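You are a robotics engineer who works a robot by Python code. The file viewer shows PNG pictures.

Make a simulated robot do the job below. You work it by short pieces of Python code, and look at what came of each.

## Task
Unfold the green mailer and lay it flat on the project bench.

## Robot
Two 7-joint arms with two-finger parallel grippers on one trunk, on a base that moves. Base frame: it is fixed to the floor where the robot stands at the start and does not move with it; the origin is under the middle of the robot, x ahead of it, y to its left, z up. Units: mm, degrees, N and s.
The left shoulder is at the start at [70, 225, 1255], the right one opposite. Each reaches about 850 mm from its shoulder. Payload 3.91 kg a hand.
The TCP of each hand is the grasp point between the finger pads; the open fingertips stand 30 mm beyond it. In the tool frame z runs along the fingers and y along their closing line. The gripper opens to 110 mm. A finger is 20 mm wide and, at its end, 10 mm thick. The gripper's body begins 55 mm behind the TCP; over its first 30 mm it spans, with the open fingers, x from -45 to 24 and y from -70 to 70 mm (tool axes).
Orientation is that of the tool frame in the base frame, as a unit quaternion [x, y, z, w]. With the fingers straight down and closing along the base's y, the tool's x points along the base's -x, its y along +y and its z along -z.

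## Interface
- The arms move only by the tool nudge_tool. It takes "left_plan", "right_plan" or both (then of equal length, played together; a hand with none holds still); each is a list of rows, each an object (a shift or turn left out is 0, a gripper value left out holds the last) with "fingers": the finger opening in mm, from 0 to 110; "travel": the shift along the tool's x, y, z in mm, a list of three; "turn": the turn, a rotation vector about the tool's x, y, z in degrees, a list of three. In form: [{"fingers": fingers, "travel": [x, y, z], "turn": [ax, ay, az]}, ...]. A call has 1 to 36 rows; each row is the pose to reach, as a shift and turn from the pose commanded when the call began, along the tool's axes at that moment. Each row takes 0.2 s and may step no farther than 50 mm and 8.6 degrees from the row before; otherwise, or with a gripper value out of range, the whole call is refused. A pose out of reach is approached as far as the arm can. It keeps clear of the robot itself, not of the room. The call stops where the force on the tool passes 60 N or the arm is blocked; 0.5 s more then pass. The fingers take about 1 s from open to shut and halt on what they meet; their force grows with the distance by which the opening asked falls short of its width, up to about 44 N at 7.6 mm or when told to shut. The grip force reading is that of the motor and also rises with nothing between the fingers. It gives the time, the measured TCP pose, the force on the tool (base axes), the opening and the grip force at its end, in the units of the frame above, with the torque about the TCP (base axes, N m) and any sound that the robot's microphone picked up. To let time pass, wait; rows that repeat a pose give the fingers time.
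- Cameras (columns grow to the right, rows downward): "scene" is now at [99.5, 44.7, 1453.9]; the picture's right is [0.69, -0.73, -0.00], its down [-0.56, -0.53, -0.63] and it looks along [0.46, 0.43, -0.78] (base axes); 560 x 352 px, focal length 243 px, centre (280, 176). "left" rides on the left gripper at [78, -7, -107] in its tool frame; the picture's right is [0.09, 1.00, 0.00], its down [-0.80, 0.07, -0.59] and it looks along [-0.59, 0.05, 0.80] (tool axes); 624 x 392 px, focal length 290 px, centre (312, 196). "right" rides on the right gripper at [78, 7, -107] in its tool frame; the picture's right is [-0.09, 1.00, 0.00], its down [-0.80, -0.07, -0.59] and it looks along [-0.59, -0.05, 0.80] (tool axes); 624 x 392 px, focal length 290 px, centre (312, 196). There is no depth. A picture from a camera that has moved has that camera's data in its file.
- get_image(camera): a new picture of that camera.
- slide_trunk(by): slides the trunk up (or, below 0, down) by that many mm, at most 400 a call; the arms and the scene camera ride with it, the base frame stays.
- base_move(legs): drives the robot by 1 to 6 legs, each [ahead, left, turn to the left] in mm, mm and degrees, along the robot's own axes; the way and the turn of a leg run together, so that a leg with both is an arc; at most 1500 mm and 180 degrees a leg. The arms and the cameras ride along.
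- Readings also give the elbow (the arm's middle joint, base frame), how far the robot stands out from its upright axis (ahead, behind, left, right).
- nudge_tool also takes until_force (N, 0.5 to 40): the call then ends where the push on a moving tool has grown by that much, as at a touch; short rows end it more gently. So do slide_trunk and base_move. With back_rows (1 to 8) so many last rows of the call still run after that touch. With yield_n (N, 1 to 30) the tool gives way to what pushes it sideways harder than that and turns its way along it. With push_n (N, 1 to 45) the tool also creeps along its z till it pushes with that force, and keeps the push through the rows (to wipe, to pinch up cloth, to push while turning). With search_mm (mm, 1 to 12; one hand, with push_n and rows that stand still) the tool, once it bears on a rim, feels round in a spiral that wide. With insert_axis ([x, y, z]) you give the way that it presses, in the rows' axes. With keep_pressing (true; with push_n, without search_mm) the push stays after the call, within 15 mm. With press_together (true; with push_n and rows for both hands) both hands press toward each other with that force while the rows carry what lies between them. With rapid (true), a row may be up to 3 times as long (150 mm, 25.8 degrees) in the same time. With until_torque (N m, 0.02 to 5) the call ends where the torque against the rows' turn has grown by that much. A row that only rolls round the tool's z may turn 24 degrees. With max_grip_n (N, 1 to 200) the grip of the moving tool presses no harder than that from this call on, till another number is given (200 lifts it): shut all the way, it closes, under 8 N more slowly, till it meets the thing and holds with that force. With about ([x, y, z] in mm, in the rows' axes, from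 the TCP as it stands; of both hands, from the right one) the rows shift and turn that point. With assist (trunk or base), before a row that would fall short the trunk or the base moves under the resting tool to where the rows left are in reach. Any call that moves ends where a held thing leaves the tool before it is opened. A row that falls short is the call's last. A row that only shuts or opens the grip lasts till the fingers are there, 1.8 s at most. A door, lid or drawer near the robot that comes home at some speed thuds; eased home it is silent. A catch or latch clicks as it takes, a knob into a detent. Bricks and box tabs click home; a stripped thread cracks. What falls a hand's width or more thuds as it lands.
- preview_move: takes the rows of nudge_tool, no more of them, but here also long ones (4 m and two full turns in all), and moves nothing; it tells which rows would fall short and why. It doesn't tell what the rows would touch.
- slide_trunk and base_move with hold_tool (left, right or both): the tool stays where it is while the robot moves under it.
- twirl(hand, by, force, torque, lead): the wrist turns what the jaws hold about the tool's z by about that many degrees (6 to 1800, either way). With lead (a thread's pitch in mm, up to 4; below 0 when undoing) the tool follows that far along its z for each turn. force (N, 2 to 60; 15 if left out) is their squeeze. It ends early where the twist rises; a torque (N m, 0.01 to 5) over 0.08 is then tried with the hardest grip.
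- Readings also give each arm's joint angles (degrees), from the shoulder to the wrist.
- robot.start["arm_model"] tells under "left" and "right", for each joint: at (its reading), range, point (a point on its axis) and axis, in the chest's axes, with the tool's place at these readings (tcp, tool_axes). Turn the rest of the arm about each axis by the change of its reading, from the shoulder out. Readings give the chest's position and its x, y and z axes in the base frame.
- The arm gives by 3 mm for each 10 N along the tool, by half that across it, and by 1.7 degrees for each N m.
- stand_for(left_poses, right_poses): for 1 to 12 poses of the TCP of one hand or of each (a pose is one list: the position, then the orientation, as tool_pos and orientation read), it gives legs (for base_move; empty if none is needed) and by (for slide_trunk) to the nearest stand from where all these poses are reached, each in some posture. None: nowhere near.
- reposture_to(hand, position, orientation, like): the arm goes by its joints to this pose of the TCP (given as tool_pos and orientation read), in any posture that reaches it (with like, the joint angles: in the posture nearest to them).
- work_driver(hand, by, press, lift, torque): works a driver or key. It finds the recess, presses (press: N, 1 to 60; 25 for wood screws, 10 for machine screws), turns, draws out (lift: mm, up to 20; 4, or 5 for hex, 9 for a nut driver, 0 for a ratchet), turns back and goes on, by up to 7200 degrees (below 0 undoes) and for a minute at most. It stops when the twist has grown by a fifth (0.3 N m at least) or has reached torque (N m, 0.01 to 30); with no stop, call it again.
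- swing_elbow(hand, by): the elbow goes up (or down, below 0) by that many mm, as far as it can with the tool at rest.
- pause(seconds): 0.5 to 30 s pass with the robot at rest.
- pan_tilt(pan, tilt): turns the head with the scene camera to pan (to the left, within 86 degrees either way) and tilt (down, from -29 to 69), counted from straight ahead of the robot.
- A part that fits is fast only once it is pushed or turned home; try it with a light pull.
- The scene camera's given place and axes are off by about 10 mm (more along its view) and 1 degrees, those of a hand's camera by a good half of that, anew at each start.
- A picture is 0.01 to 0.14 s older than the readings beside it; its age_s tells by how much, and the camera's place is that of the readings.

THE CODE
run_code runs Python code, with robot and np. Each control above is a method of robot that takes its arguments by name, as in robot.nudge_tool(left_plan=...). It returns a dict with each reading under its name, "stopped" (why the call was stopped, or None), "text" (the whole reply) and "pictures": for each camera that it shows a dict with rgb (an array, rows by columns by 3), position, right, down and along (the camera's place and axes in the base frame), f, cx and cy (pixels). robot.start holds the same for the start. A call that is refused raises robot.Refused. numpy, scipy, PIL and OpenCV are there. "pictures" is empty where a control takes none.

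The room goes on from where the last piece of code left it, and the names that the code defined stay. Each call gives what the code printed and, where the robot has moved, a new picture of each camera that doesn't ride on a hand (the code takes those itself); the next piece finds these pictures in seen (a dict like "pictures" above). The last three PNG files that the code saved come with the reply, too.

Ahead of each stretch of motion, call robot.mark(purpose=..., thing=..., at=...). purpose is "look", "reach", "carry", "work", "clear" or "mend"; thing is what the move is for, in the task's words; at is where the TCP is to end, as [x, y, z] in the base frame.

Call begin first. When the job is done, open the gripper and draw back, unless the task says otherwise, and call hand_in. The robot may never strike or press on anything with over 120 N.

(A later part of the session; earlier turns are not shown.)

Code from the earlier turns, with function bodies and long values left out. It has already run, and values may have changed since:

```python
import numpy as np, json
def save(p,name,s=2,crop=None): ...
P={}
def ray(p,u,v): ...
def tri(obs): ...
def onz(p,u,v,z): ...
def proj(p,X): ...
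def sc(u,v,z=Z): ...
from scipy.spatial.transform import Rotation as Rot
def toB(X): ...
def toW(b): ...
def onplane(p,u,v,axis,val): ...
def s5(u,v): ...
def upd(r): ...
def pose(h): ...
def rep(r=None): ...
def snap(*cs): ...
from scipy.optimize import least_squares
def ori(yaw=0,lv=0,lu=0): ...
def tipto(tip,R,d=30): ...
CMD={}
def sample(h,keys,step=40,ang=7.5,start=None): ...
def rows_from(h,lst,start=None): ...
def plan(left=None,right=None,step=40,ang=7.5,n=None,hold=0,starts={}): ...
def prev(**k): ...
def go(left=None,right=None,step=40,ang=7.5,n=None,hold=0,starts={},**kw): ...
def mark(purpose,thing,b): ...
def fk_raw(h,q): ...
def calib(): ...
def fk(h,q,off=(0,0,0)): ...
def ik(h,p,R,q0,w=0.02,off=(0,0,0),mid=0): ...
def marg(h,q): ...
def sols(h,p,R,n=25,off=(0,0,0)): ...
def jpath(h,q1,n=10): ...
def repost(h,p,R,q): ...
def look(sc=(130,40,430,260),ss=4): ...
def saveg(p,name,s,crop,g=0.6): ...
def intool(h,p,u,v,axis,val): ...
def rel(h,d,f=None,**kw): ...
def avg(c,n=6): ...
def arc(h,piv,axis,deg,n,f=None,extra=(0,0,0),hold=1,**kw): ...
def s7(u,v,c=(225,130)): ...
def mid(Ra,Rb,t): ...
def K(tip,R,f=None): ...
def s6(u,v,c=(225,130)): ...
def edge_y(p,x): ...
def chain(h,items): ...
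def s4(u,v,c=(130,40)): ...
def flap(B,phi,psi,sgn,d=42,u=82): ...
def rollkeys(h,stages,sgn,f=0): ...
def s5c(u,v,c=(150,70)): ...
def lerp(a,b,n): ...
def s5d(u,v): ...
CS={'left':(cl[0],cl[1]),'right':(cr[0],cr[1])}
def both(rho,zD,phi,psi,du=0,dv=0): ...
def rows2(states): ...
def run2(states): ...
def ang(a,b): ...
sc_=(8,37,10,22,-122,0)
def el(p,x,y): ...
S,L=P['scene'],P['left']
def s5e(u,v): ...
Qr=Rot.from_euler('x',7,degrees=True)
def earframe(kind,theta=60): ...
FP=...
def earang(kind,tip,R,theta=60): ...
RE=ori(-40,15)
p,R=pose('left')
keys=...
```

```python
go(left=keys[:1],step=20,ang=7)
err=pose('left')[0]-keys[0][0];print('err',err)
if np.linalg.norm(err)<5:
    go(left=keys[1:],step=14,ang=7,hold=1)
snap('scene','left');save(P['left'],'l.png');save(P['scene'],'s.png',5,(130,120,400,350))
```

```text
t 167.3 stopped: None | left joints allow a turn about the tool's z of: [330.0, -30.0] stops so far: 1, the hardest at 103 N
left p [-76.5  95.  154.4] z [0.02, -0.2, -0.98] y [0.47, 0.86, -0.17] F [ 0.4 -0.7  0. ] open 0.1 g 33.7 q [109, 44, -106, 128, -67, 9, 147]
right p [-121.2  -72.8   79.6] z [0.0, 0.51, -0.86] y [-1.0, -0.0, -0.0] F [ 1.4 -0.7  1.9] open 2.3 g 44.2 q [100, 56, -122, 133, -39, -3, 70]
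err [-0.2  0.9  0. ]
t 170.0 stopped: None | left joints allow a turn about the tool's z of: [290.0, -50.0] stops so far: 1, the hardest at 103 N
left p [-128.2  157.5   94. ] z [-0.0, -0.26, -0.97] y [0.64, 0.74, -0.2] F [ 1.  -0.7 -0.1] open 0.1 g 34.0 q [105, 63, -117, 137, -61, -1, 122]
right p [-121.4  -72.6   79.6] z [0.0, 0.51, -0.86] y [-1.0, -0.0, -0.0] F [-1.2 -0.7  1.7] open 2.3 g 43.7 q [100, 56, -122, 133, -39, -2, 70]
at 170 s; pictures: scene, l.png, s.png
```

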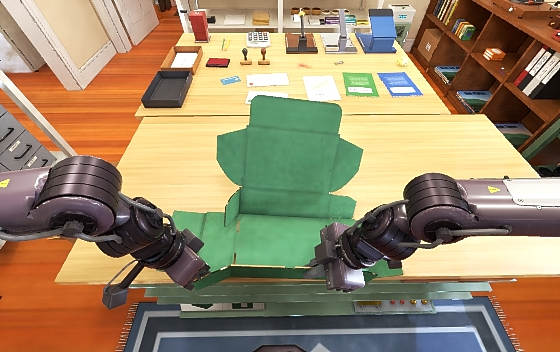

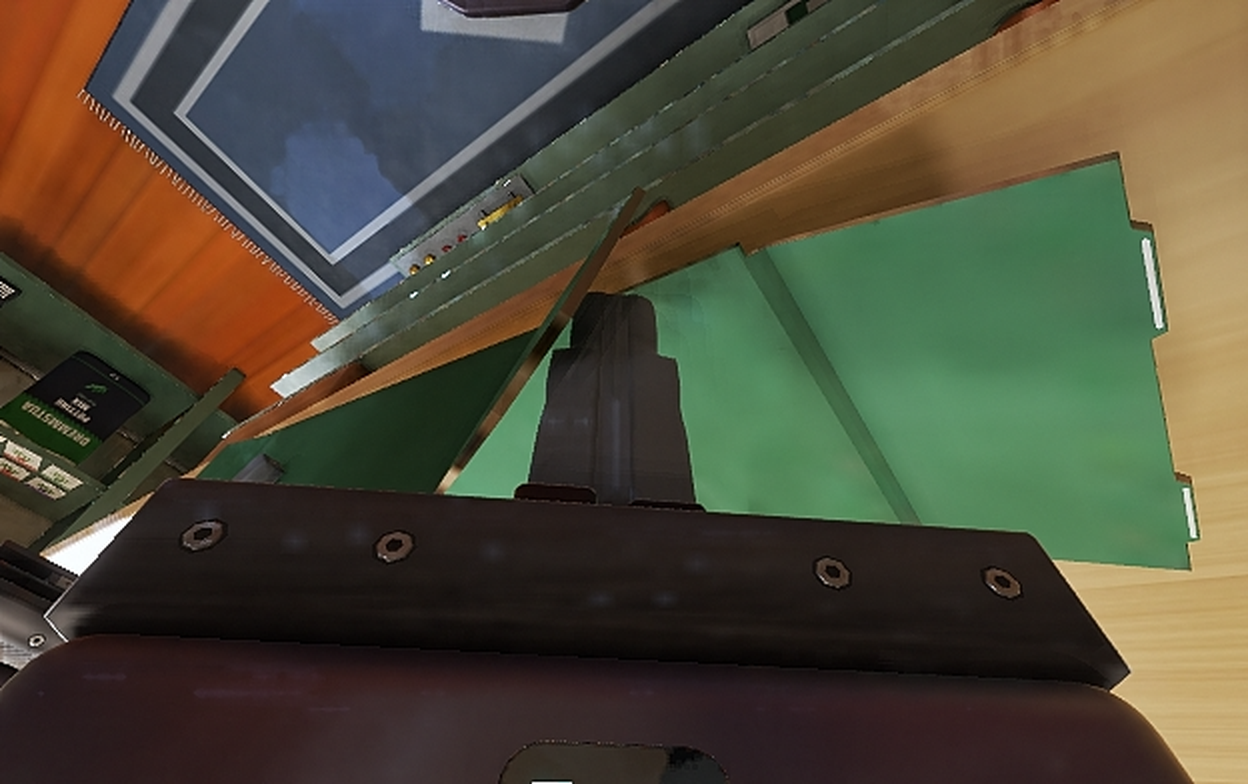

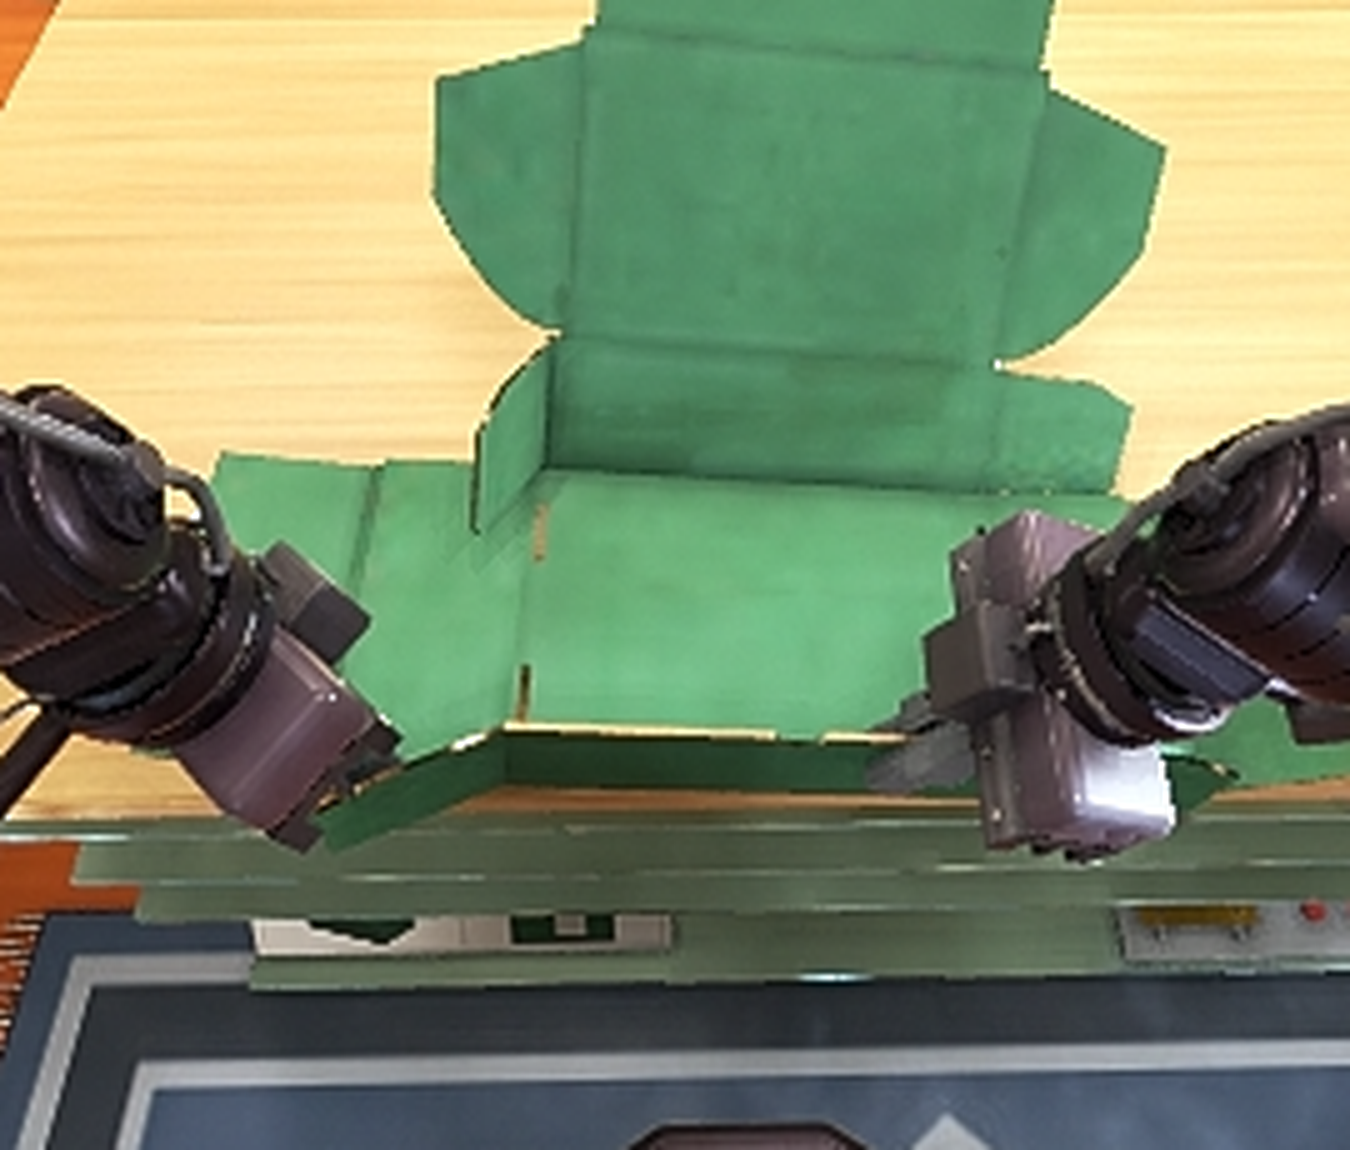

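```python
S=P['scene']
def s5f(u,v): return 130+u/5,120+v/5
A=onplane(S,*s5f(505,783),2,32);B=onplane(S,*s5f(330,850),2,42);C=onplane(S,*s5f(860,793),2,16)
print(A,B,C,'ear',np.degrees(np.arctan2(A[0]-B[0],B[1]-A[1])),'wall',np.degrees(np.arctan2(C[0]-A[0],A[1]-C[1])))
keys=[K([-100,142,67],RE,0),K([-62,108,74],RE,0),K([-25,76,80],RE,0),K([6,79,77],RE,0),K([8,105,78],RE,0),K([14,125,78],RE,0),K([30,142,72],RE,0),K([48,150,62],RE,0),K([58,150,57],RE,0)]
prev(left=keys)
mark('work','left ears of the green mailer',keys[-1][0])
go(left=keys,step=15,hold=1)
snap('scene','left');save(P['left'],'l.png');save(P['scene'],'s.png',5,(130,90,400,320))
```

```text
[-132.8  109.8   32. ] [-163.3  177.9   42. ] [-131.8  -48.6   16. ] ear 24.169162494304366 wall 0.335292356848298
every row is in reach
t 174.2 stopped: None | left joints allow a turn about the tool's z of: [290.0, -70.0] stops so far: 1, the hardest at 103 N
left p [ 56.8 157.5  85.6] z [-0.0, -0.26, -0.97] y [0.65, 0.74, -0.2] F [ 0.9 -0.5 -0.3] open 0.1 g 34.0 q [102, 42, -116, 97, -58, 15, 106]
right p [-121.   -72.7   79.6] z [0.01, 0.51, -0.86] y [-1.0, 0.0, -0.0] F [ 0.7 -0.6  0.6] open 2.3 g 43.9 q [100, 56, -122, 133, -39, -3, 70]
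at 174 s; pictures: scene, l.png, s.png
```

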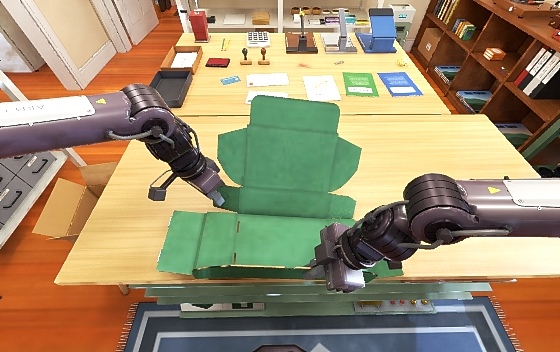

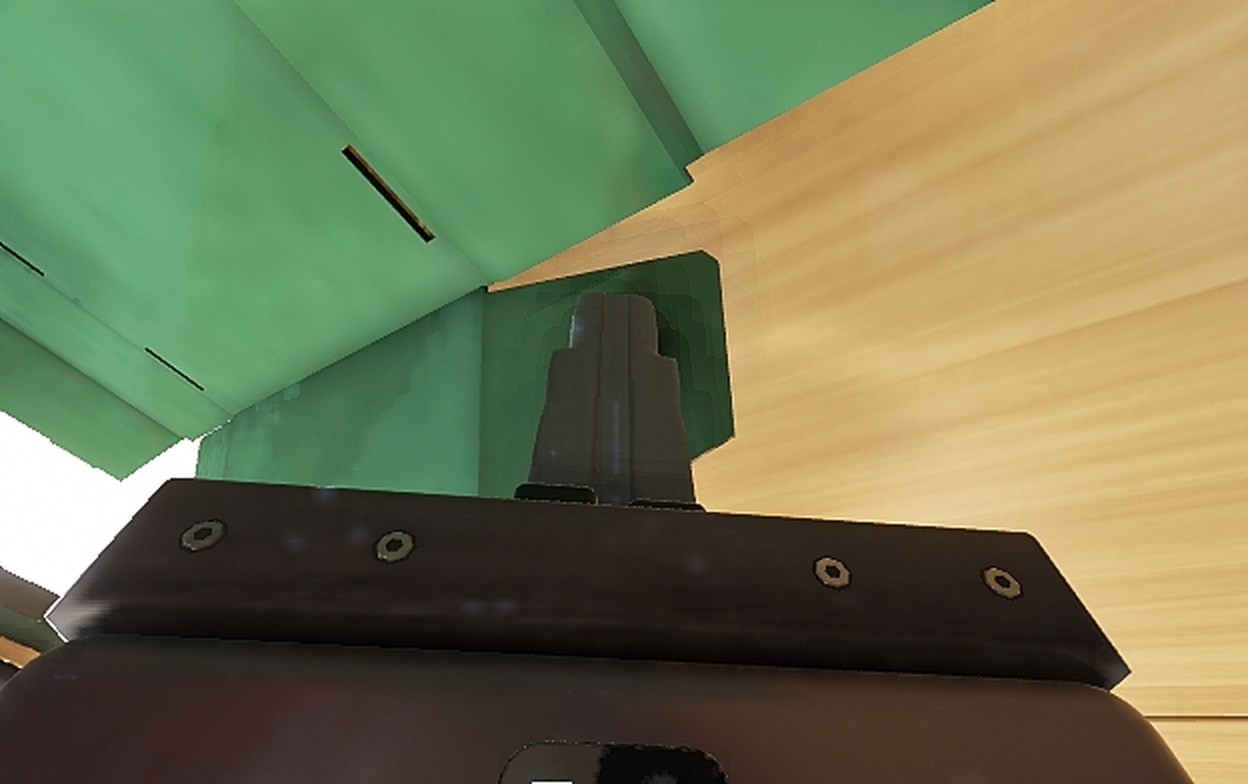

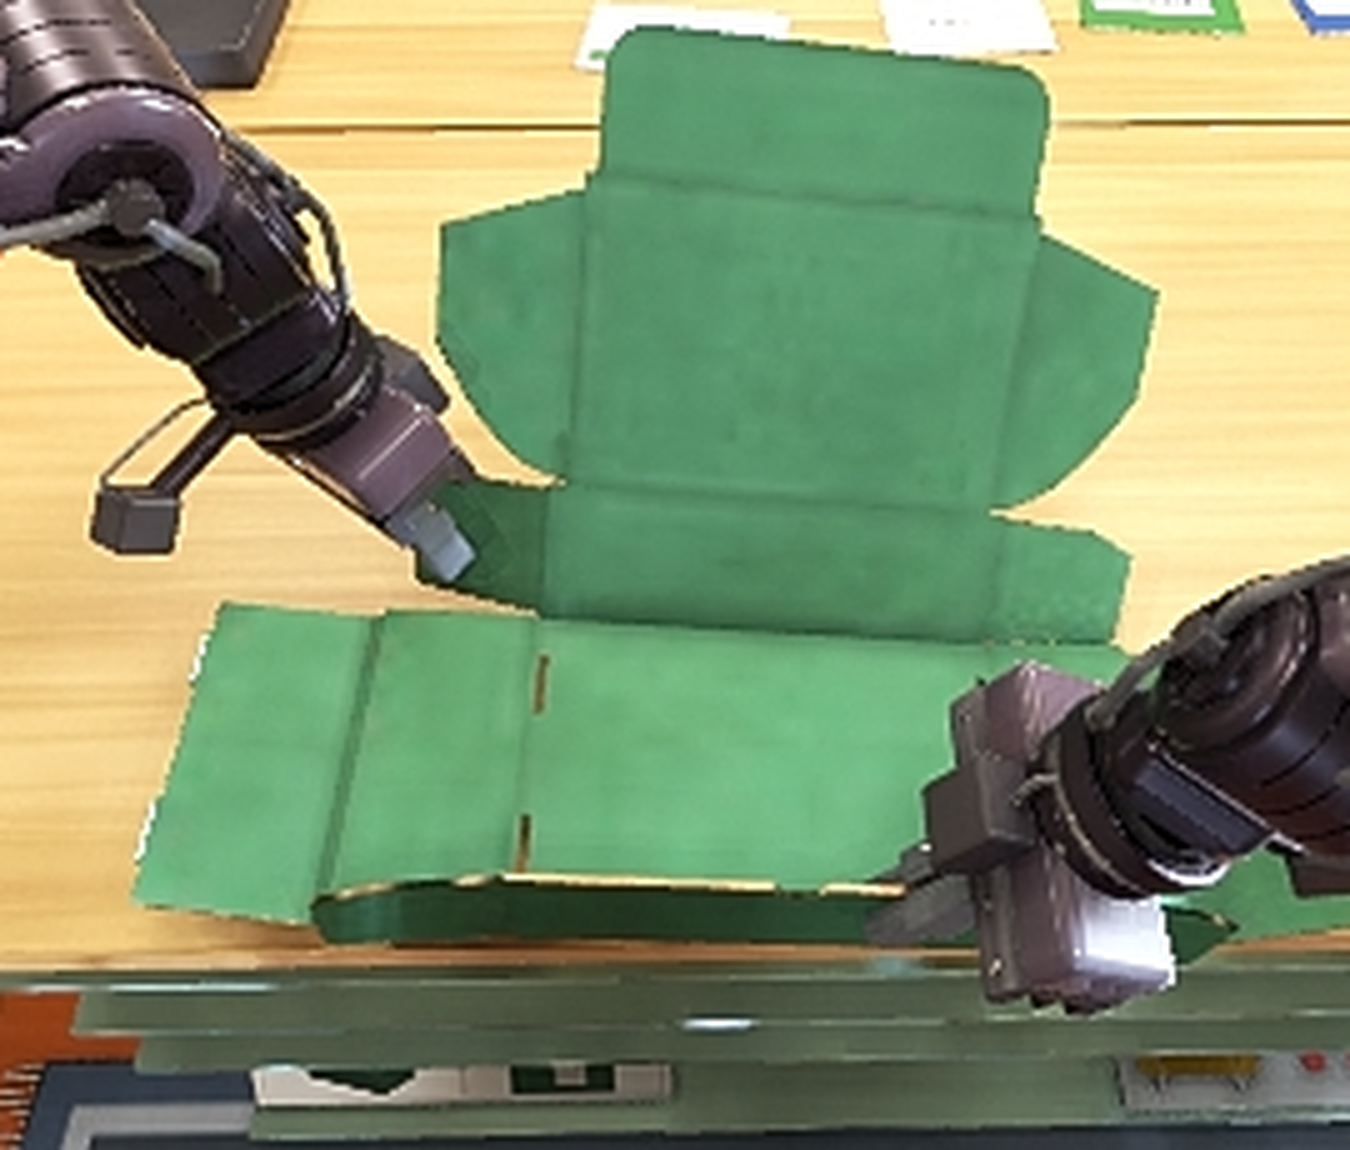

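```python
L=P['left']
def f(x):
    H=np.array([x[0],x[1],x[2]]);_,s,n,v=earframe('back',x[3]);a=np.radians(x[4]);d=np.cos(a)*n+np.sin(a)*v
    r=[proj(L,toW(H+3*s))*2-[487,291],proj(L,toW(H+5*s+64*d))*2-[703,250],proj(L,toW(H+x[5]*s+69*d))*2-[734,437],proj(L,toW(H+x[6]*s))*2-[479,495],proj(L,toW(H-234*v))*2-[233,416]]
    return np.r_[np.concatenate(r),(x[5]-52)/1.0,(x[2]-41)/1.]
s=least_squares(f,[33,102,41,57,115,52,50]);print(s.x,s.fun)
```

```text
[ 34.3 112.1  40.8  60.6 109.5  54.8  64.2] [ 4.5 -2.  -2.   1.4 -0.2 -0.7  0.3  0.  -4.2  2.2  2.8 -0.2]
at 174 s; pictures: none, as the robot has not moved
```

```python
RB=ori(-40,15,-10)
p,R=pose('left')
mark('clear','left ears of the green mailer',tipto([32,135,92],RE))
go(left=[K([34,140,86],RE,0)],step=20)
kr=[both(*s)[1] for s in lerp(sc_,(1,-4,0,0,-95,0),8)]
kl=[K([40,85,92],mid(RE,RB,.6),0),K([66,-4,62],RB,0)]
prev(left=kl,right=kr,starts={'right':CS['right']})
mark('carry','green mailer',kr[-1][0])
CMD['rightf']=0
go(left=kl,right=kr,n=10,hold=1,starts={'right':CS['right']})
look((130,90,430,320),4)
```

```text
t 175.0 stopped: None | left joints allow a turn about the tool's z of: [290.0, -60.0] stops so far: 1, the hardest at 103 N
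left p [ 34.8 148.8 116.1] z [0.0, -0.26, -0.97] y [0.64, 0.74, -0.2] F [ 0.5 -0.9 -0.6] open 0.1 g 34.5 q [105, 45, -114, 104, -62, 15, 110]
right p [-121.3  -72.8   79.6] z [0.0, 0.51, -0.86] y [-1.0, -0.0, -0.0] F [ 0.5 -0.4  1.7] open 2.3 g 44.2 q [100, 56, -122, 133, -39, -3, 70]
every row is in reach
t 177.9 stopped: None | left joints allow a turn about the tool's z of: [310.0, -60.0] right joints allow a turn about the tool's z of: [100.0, -250.0] stops so far: 1, the hardest at 103 N
left p [61.5  3.5 91.8] z [0.16, -0.26, -0.95] y [0.67, 0.74, -0.09] F [ 0.5 -0.4  0.6] open 0.1 g 34.4 q [98, 22, -110, 95, -55, 1, 122]
right p [-95.2 -67.3  63.3] z [-0.01, 0.41, -0.91] y [-1.0, -0.01, 0.0] F [-3.2 -2.5 12.3] open 2.3 g 44.7 q [99, 46, -121, 126, -43, -2, 74]
at 178 s; pictures: scene, s.png, l.png, r.png
```

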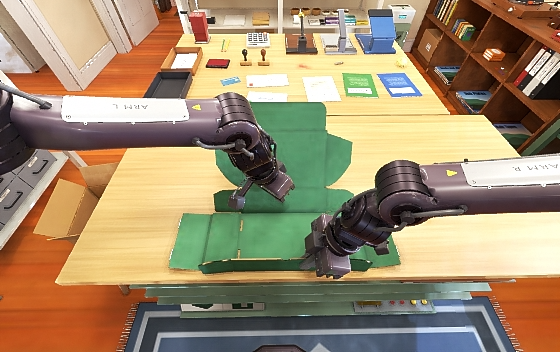

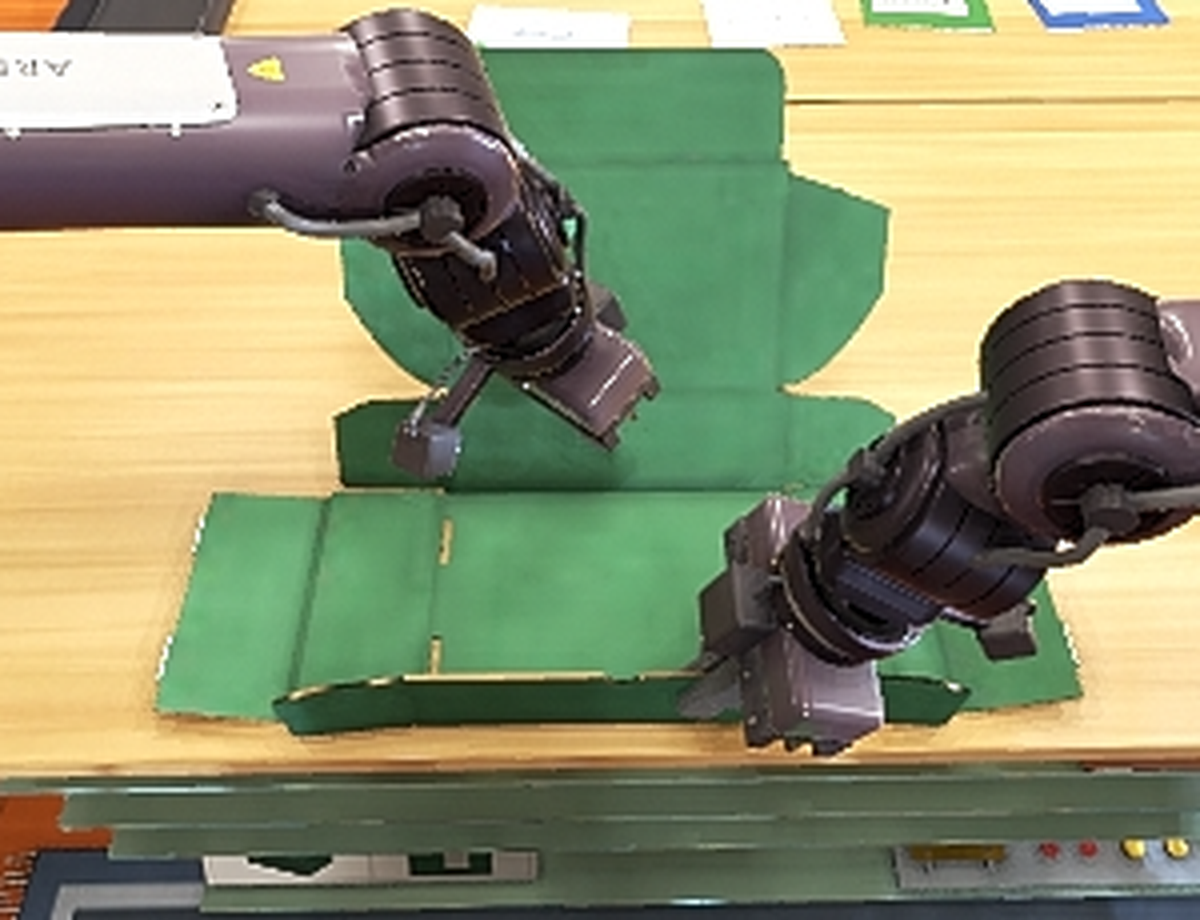

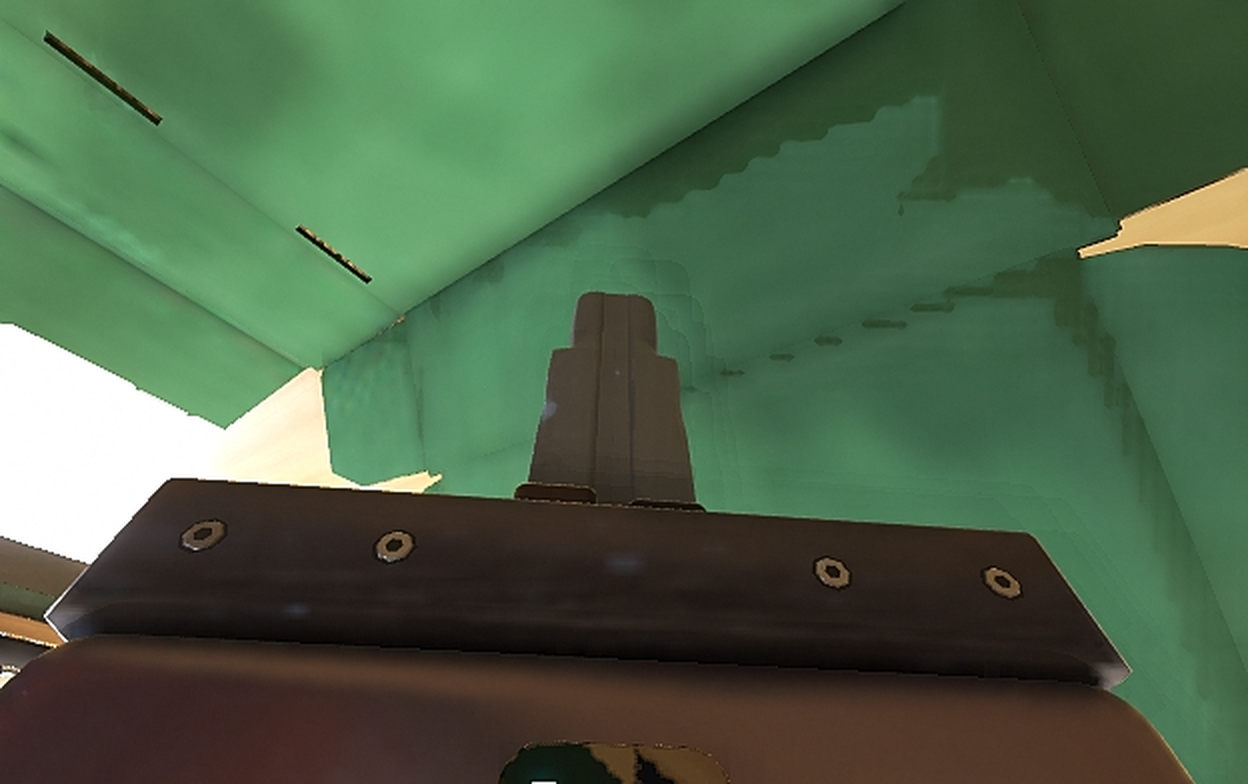

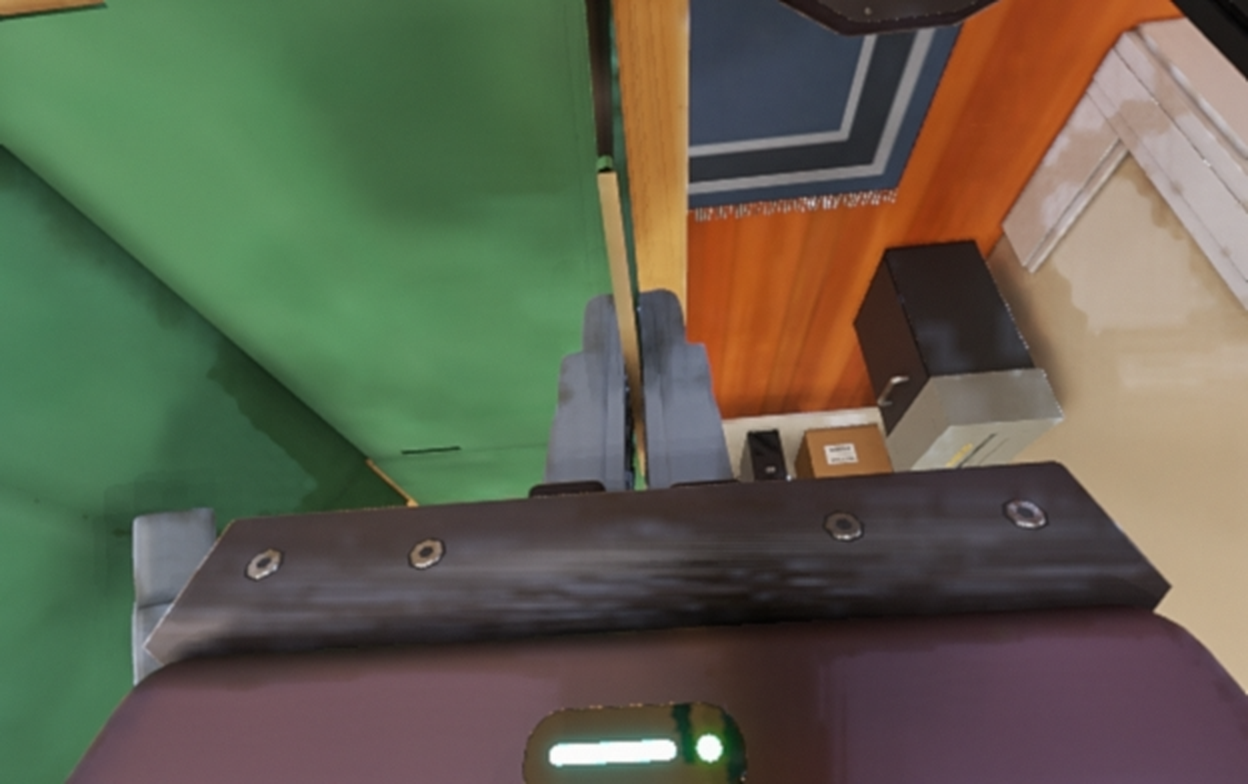

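```python
p,R=pose('right')
kl=[K([76,-8,44],RB,0),K([90,-9,30],RB,0),K([101,-9,15],RB,0),K([105,-9,6],RB,0)]
mark('work','back wall and lid of the green mailer',tipto([105,-9,-2],RB))
go(left=kl,right=[(p+[0,0,3.5],R,0)],step=9)
rel('left',[0,0,-11],0,n=5,hold=2)
look((130,90,430,320),4)
```

```text
t 180.0 stopped: None | left joints allow a turn about the tool's z of: [310.0, -80.0] right joints allow a turn about the tool's z of: [100.0, -250.0] stops so far: 1, the hardest at 103 N
left p [99.9 -1.5 33.9] z [0.17, -0.26, -0.95] y [0.67, 0.74, -0.09] F [-1.  -0.4  2. ] open 0.1 g 34.4 q [92, 17, -114, 82, -49, 2, 116]
right p [-94.3 -67.1  62.6] z [-0.0, 0.41, -0.91] y [-1.0, -0.01, 0.0] F [ 0.1 -1.2  2.6] open 2.3 g 43.5 q [99, 46, -121, 126, -43, -2, 74]
t 181.5 stopped: None | left joints allow a turn about the tool's z of: [310.0, -80.0] stops so far: 1, the hardest at 103 N
left p [100.7  -1.7  26.8] z [0.17, -0.26, -0.95] y [0.67, 0.74, -0.08] F [0.8 3.1 9.6] open 0.1 g 33.9 q [91, 16, -114, 81, -48, 2, 115]
right p [-94.6 -67.1  62.5] z [-0.0, 0.41, -0.91] y [-1.0, -0.01, -0.0] F [-0.4 -1.1  3.4] open 2.3 g 43.7 q [99, 46, -121, 126, -43, -3, 74]
at 182 s; pictures: scene, s.png, l.png, r.png
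```

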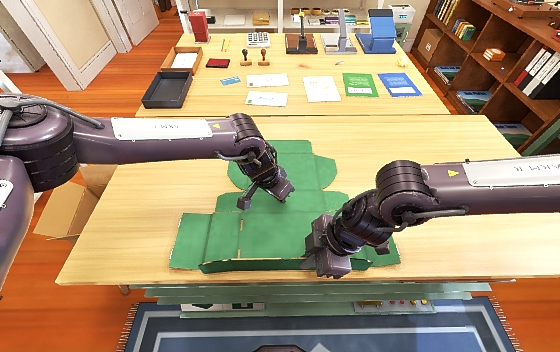

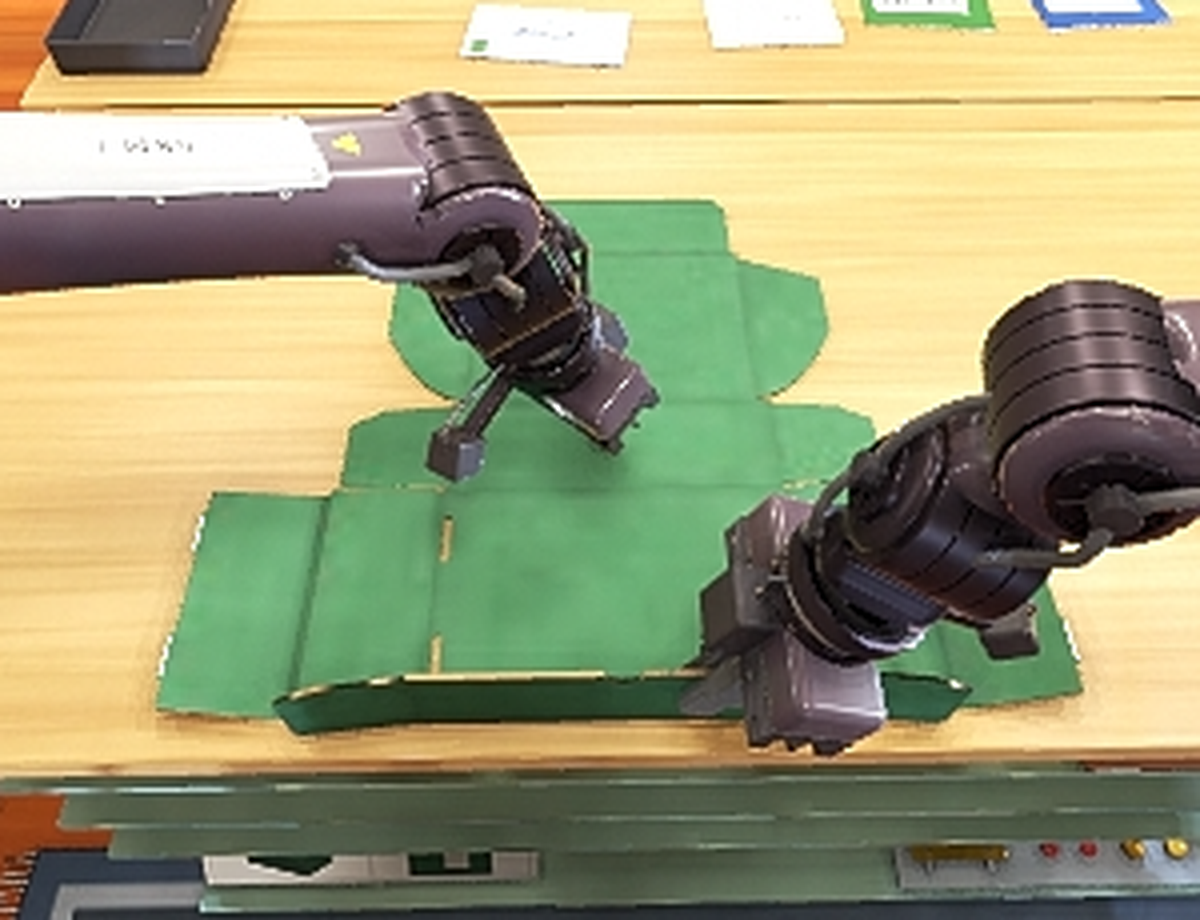

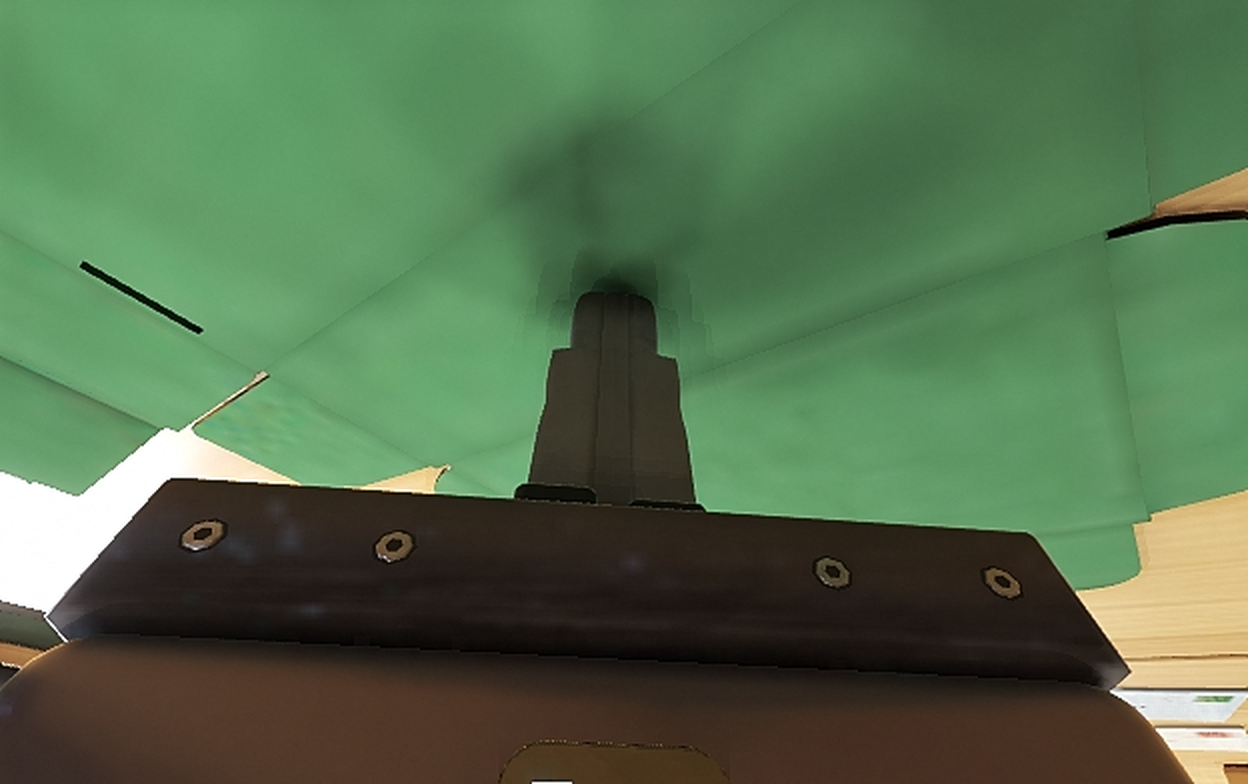

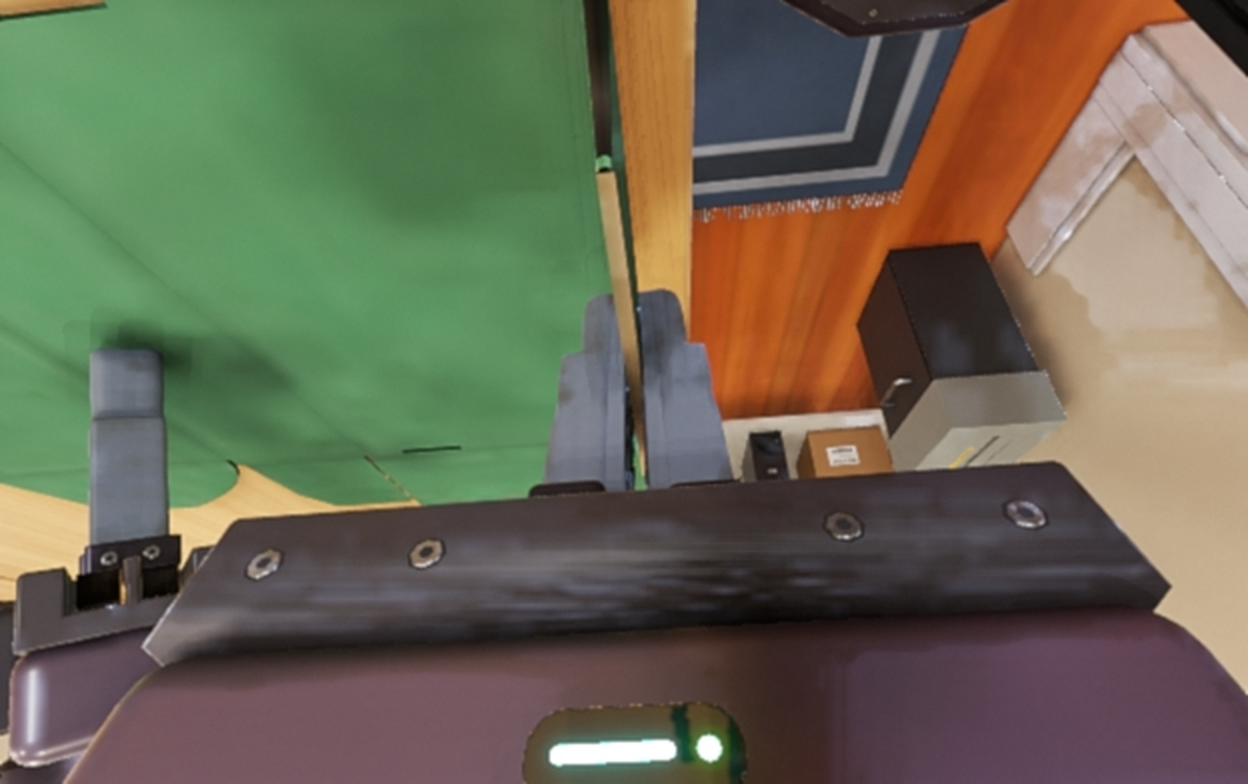

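```python
R_=P['right'];print([onplane(R_,x/2,y/2,2,-4) for x,y in[(697,0),(691,330)]],'wall foot',onplane(R_,610/2,0,2,-3))
p,R=pose('right');tip=p+R.apply([0,0,30]);print(tip)
RP=ori(90,-22)
up=[K(tip+[-2,-4,14],R,22),K(tip+[-2,-12,46],R,16)]
push=[K([-92,-68,72],RP,0),K([-98,-66,52],RP,0),K([-118,-66,42],RP,0),K([-142,-66,25],RP,0),K([-156,-66,3],RP,0),K([-160,-66,-18],RP,0)]
prev(right=up+push,step=14)
```

```text
[array([-115.8, -112.7,   -4. ]), array([-118. ,    8.2,   -4. ])] wall foot [ -97.5 -114.8   -3. ]
[-94.7 -54.8  35.1]
every row is in reach
at 182 s; pictures: scene
```

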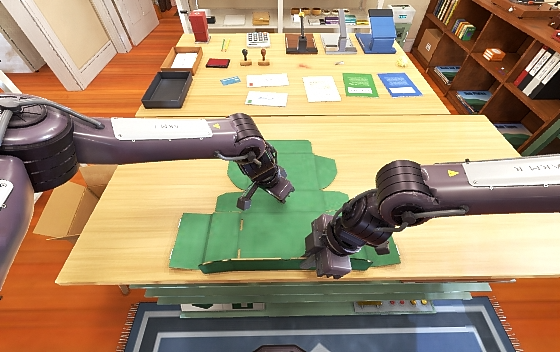

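```python
import inspect
print(CMD)
print('up',up); print('push',push)
snap('scene','left','right')
save(P['scene'],'s.png',2); save(P['right'],'r.png',2); save(P['left'],'l.png',2)
```

```text
{'leftf': 0.0, 'rightf': 0.0}
up [(array([-96.6, -71.1,  76.5]), Rotation.from_matrix(array([[ 0. , -1. , -0. ],
                            [-0.9, -0. ,  0.4],
                            [-0.4, -0. , -0.9]])), 22), (array([-96.6, -79.1, 108.5]), Rotation.from_matrix(array([[ 0. , -1. , -0. ],
                            [-0.9, -0. ,  0.4],
                            [-0.4, -0. , -0.9]])), 16)]
push [(array([-92. , -79.2,  99.8]), Rotation.from_matrix(array([[-0. , -1. ,  0. ],
                            [-0.9,  0. ,  0.4],
                            [-0.4,  0. , -0.9]])), 0), (array([-98. , -77.2,  79.8]), Rotation.from_matrix(array([[-0. , -1. ,  0. ],
                            [-0.9,  0. ,  0.4],
                            [-0.4,  0. , -0.9]])), 0), (array([-118. ,  -77.2,   69.8]), Rotation.from_matrix(array([[-0. , -1. ,  0. ],
                            [-0.9,  0. ,  0.4],
                            [-0.4,  0. , -0.9]])), 0), (array([-142. ,  -77.2,   52.8]), Rotation.from_matrix(array([[-0. , -1. ,  0. ],
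                            [-0.9,  0. ,  0.4],
                            [-0.4,  0. , -0.9]])), 0), (array([-156. ,  -77.2,   30.8]), Rotation.from_matrix(array([[-0. , -1. ,  0. ],
                            [-0.9,  0. ,  0.4],
                            [-0.4,  0. , -0.9]])), 0), (array([-160. ,  -77.2,    9.8]), Rotation.from_matrix(array([[-0. , -1. ,  0. ],
                            [-0.9,  0. ,  0.4],
                            [-0.4,  0. , -0.9]])), 0)]
at 182 s; pictures: s.png, r.png, l.png
```

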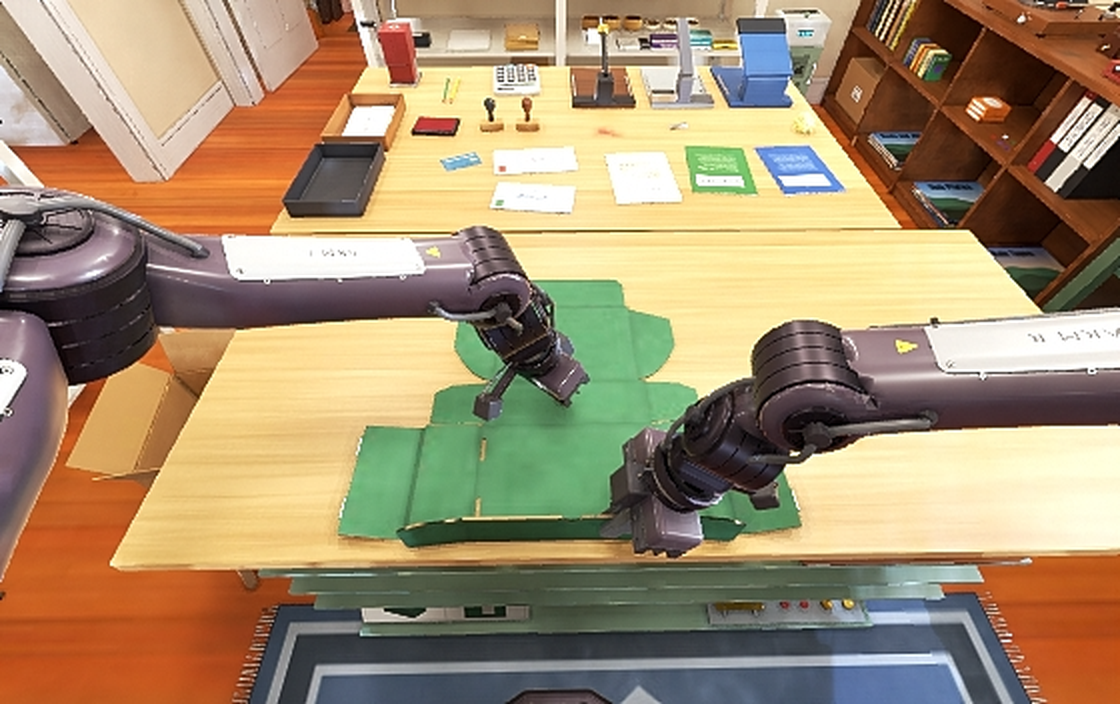

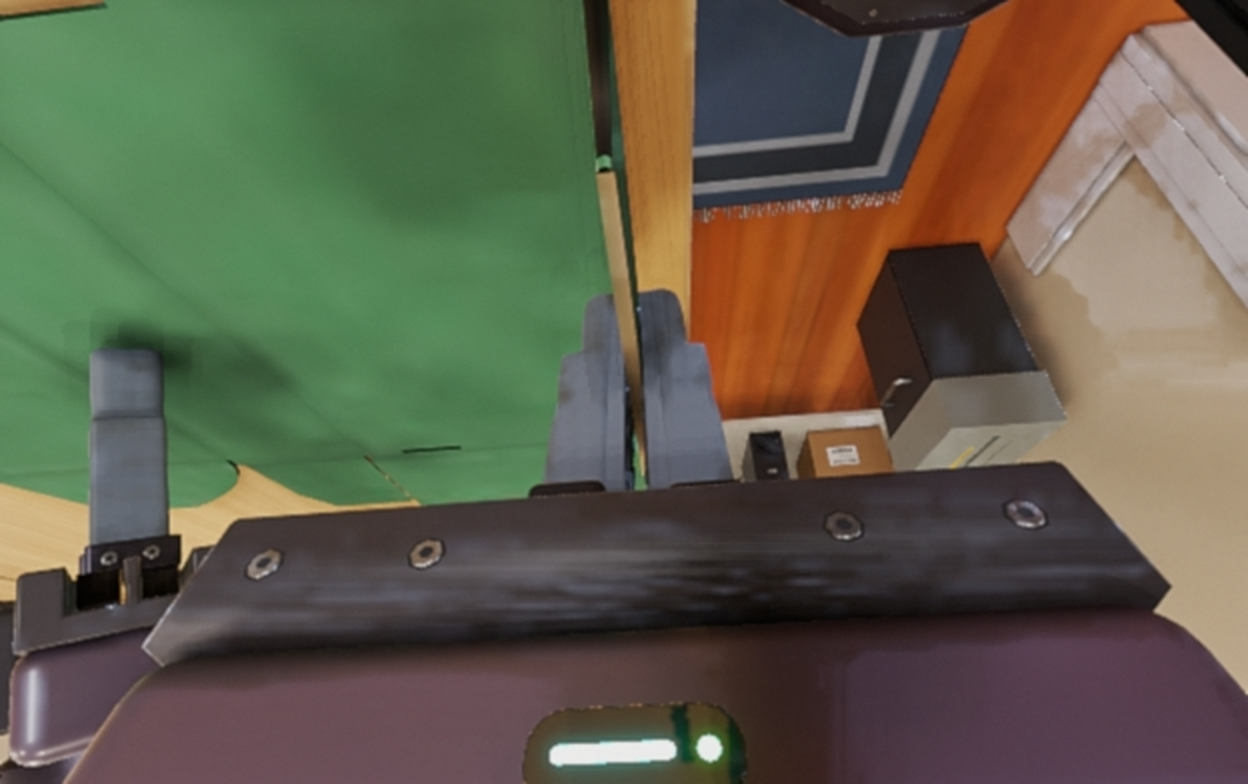

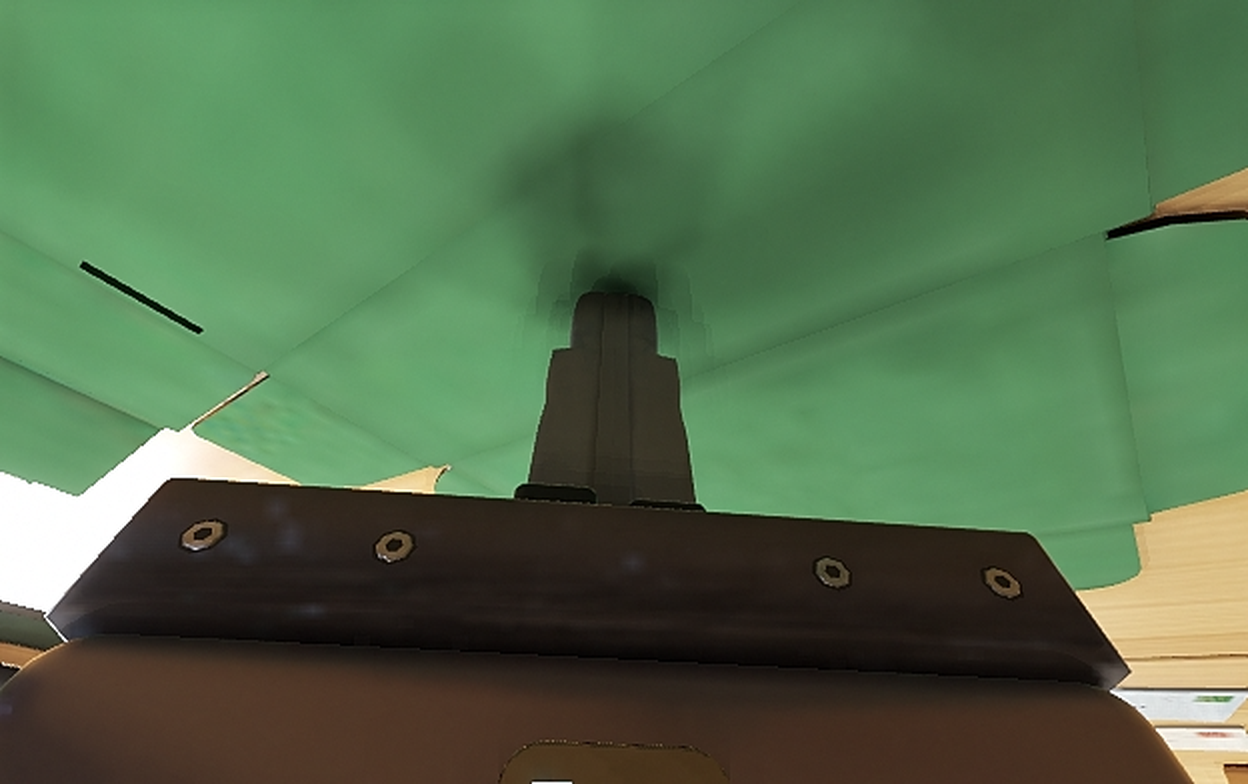

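```python
mark('clear','front wall of the green mailer',up[-1][0])
p,R=pose('right')
r=go(right=[(p,R,22)],n=1,max_grip_n=200)
CMD['rightf']=22
snap('right');save(P['right'],'r.png',2)
```

```text
t 183.2 stopped: None | right joints allow a turn about the tool's z of: [100.0, -250.0] stops so far: 1, the hardest at 103 N
left p [100.7  -1.7  26.8] z [0.17, -0.26, -0.95] y [0.67, 0.74, -0.08] F [1.1 1.6 8.6] open 0.1 g 34.3 q [91, 16, -114, 81, -48, 1, 115]
right p [-95.1 -66.8  63.4] z [0.0, 0.41, -0.91] y [-1.0, -0.01, -0.01] F [-0.5  0.6  1.1] open 21.7 g 0.7 q [99, 47, -121, 127, -43, -3, 74]
at 183 s; pictures: scene, r.png
```

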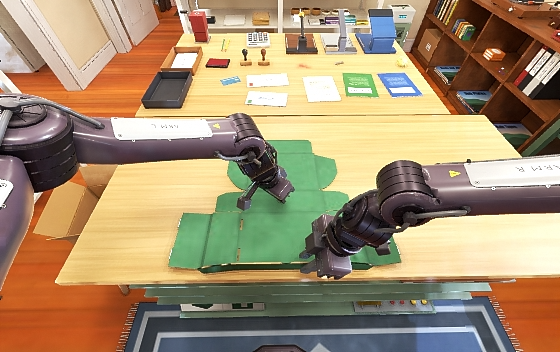

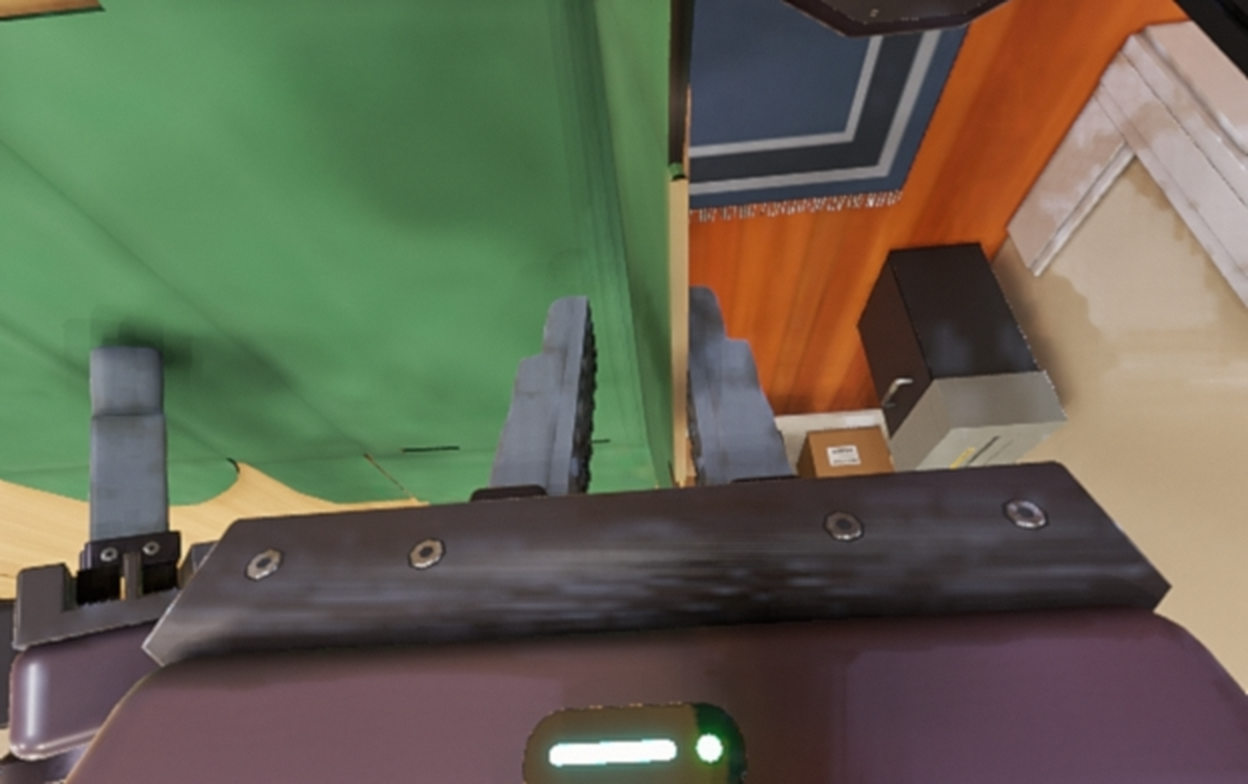

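```python
mark('reach','front wall of the green mailer',push[0][0])
r=go(right=up,step=25)
snap('right');save(P['right'],'r.png',2)
```

```text
t 184.1 stopped: None | right joints allow a turn about the tool's z of: [100.0, -250.0] stops so far: 1, the hardest at 103 N
left p [100.8  -1.8  26.8] z [0.17, -0.26, -0.95] y [0.67, 0.74, -0.08] F [1.  3.3 8.9] open 0.1 g 34.3 q [91, 16, -114, 81, -48, 2, 115]
right p [-97.1 -77.3 107.7] z [-0.01, 0.4, -0.92] y [-1.0, -0.01, 0.0] F [-0.9 -0.   0.2] open 15.8 g 0.3 q [105, 51, -117, 131, -49, 3, 77]
at 184 s; pictures: scene, r.png
```

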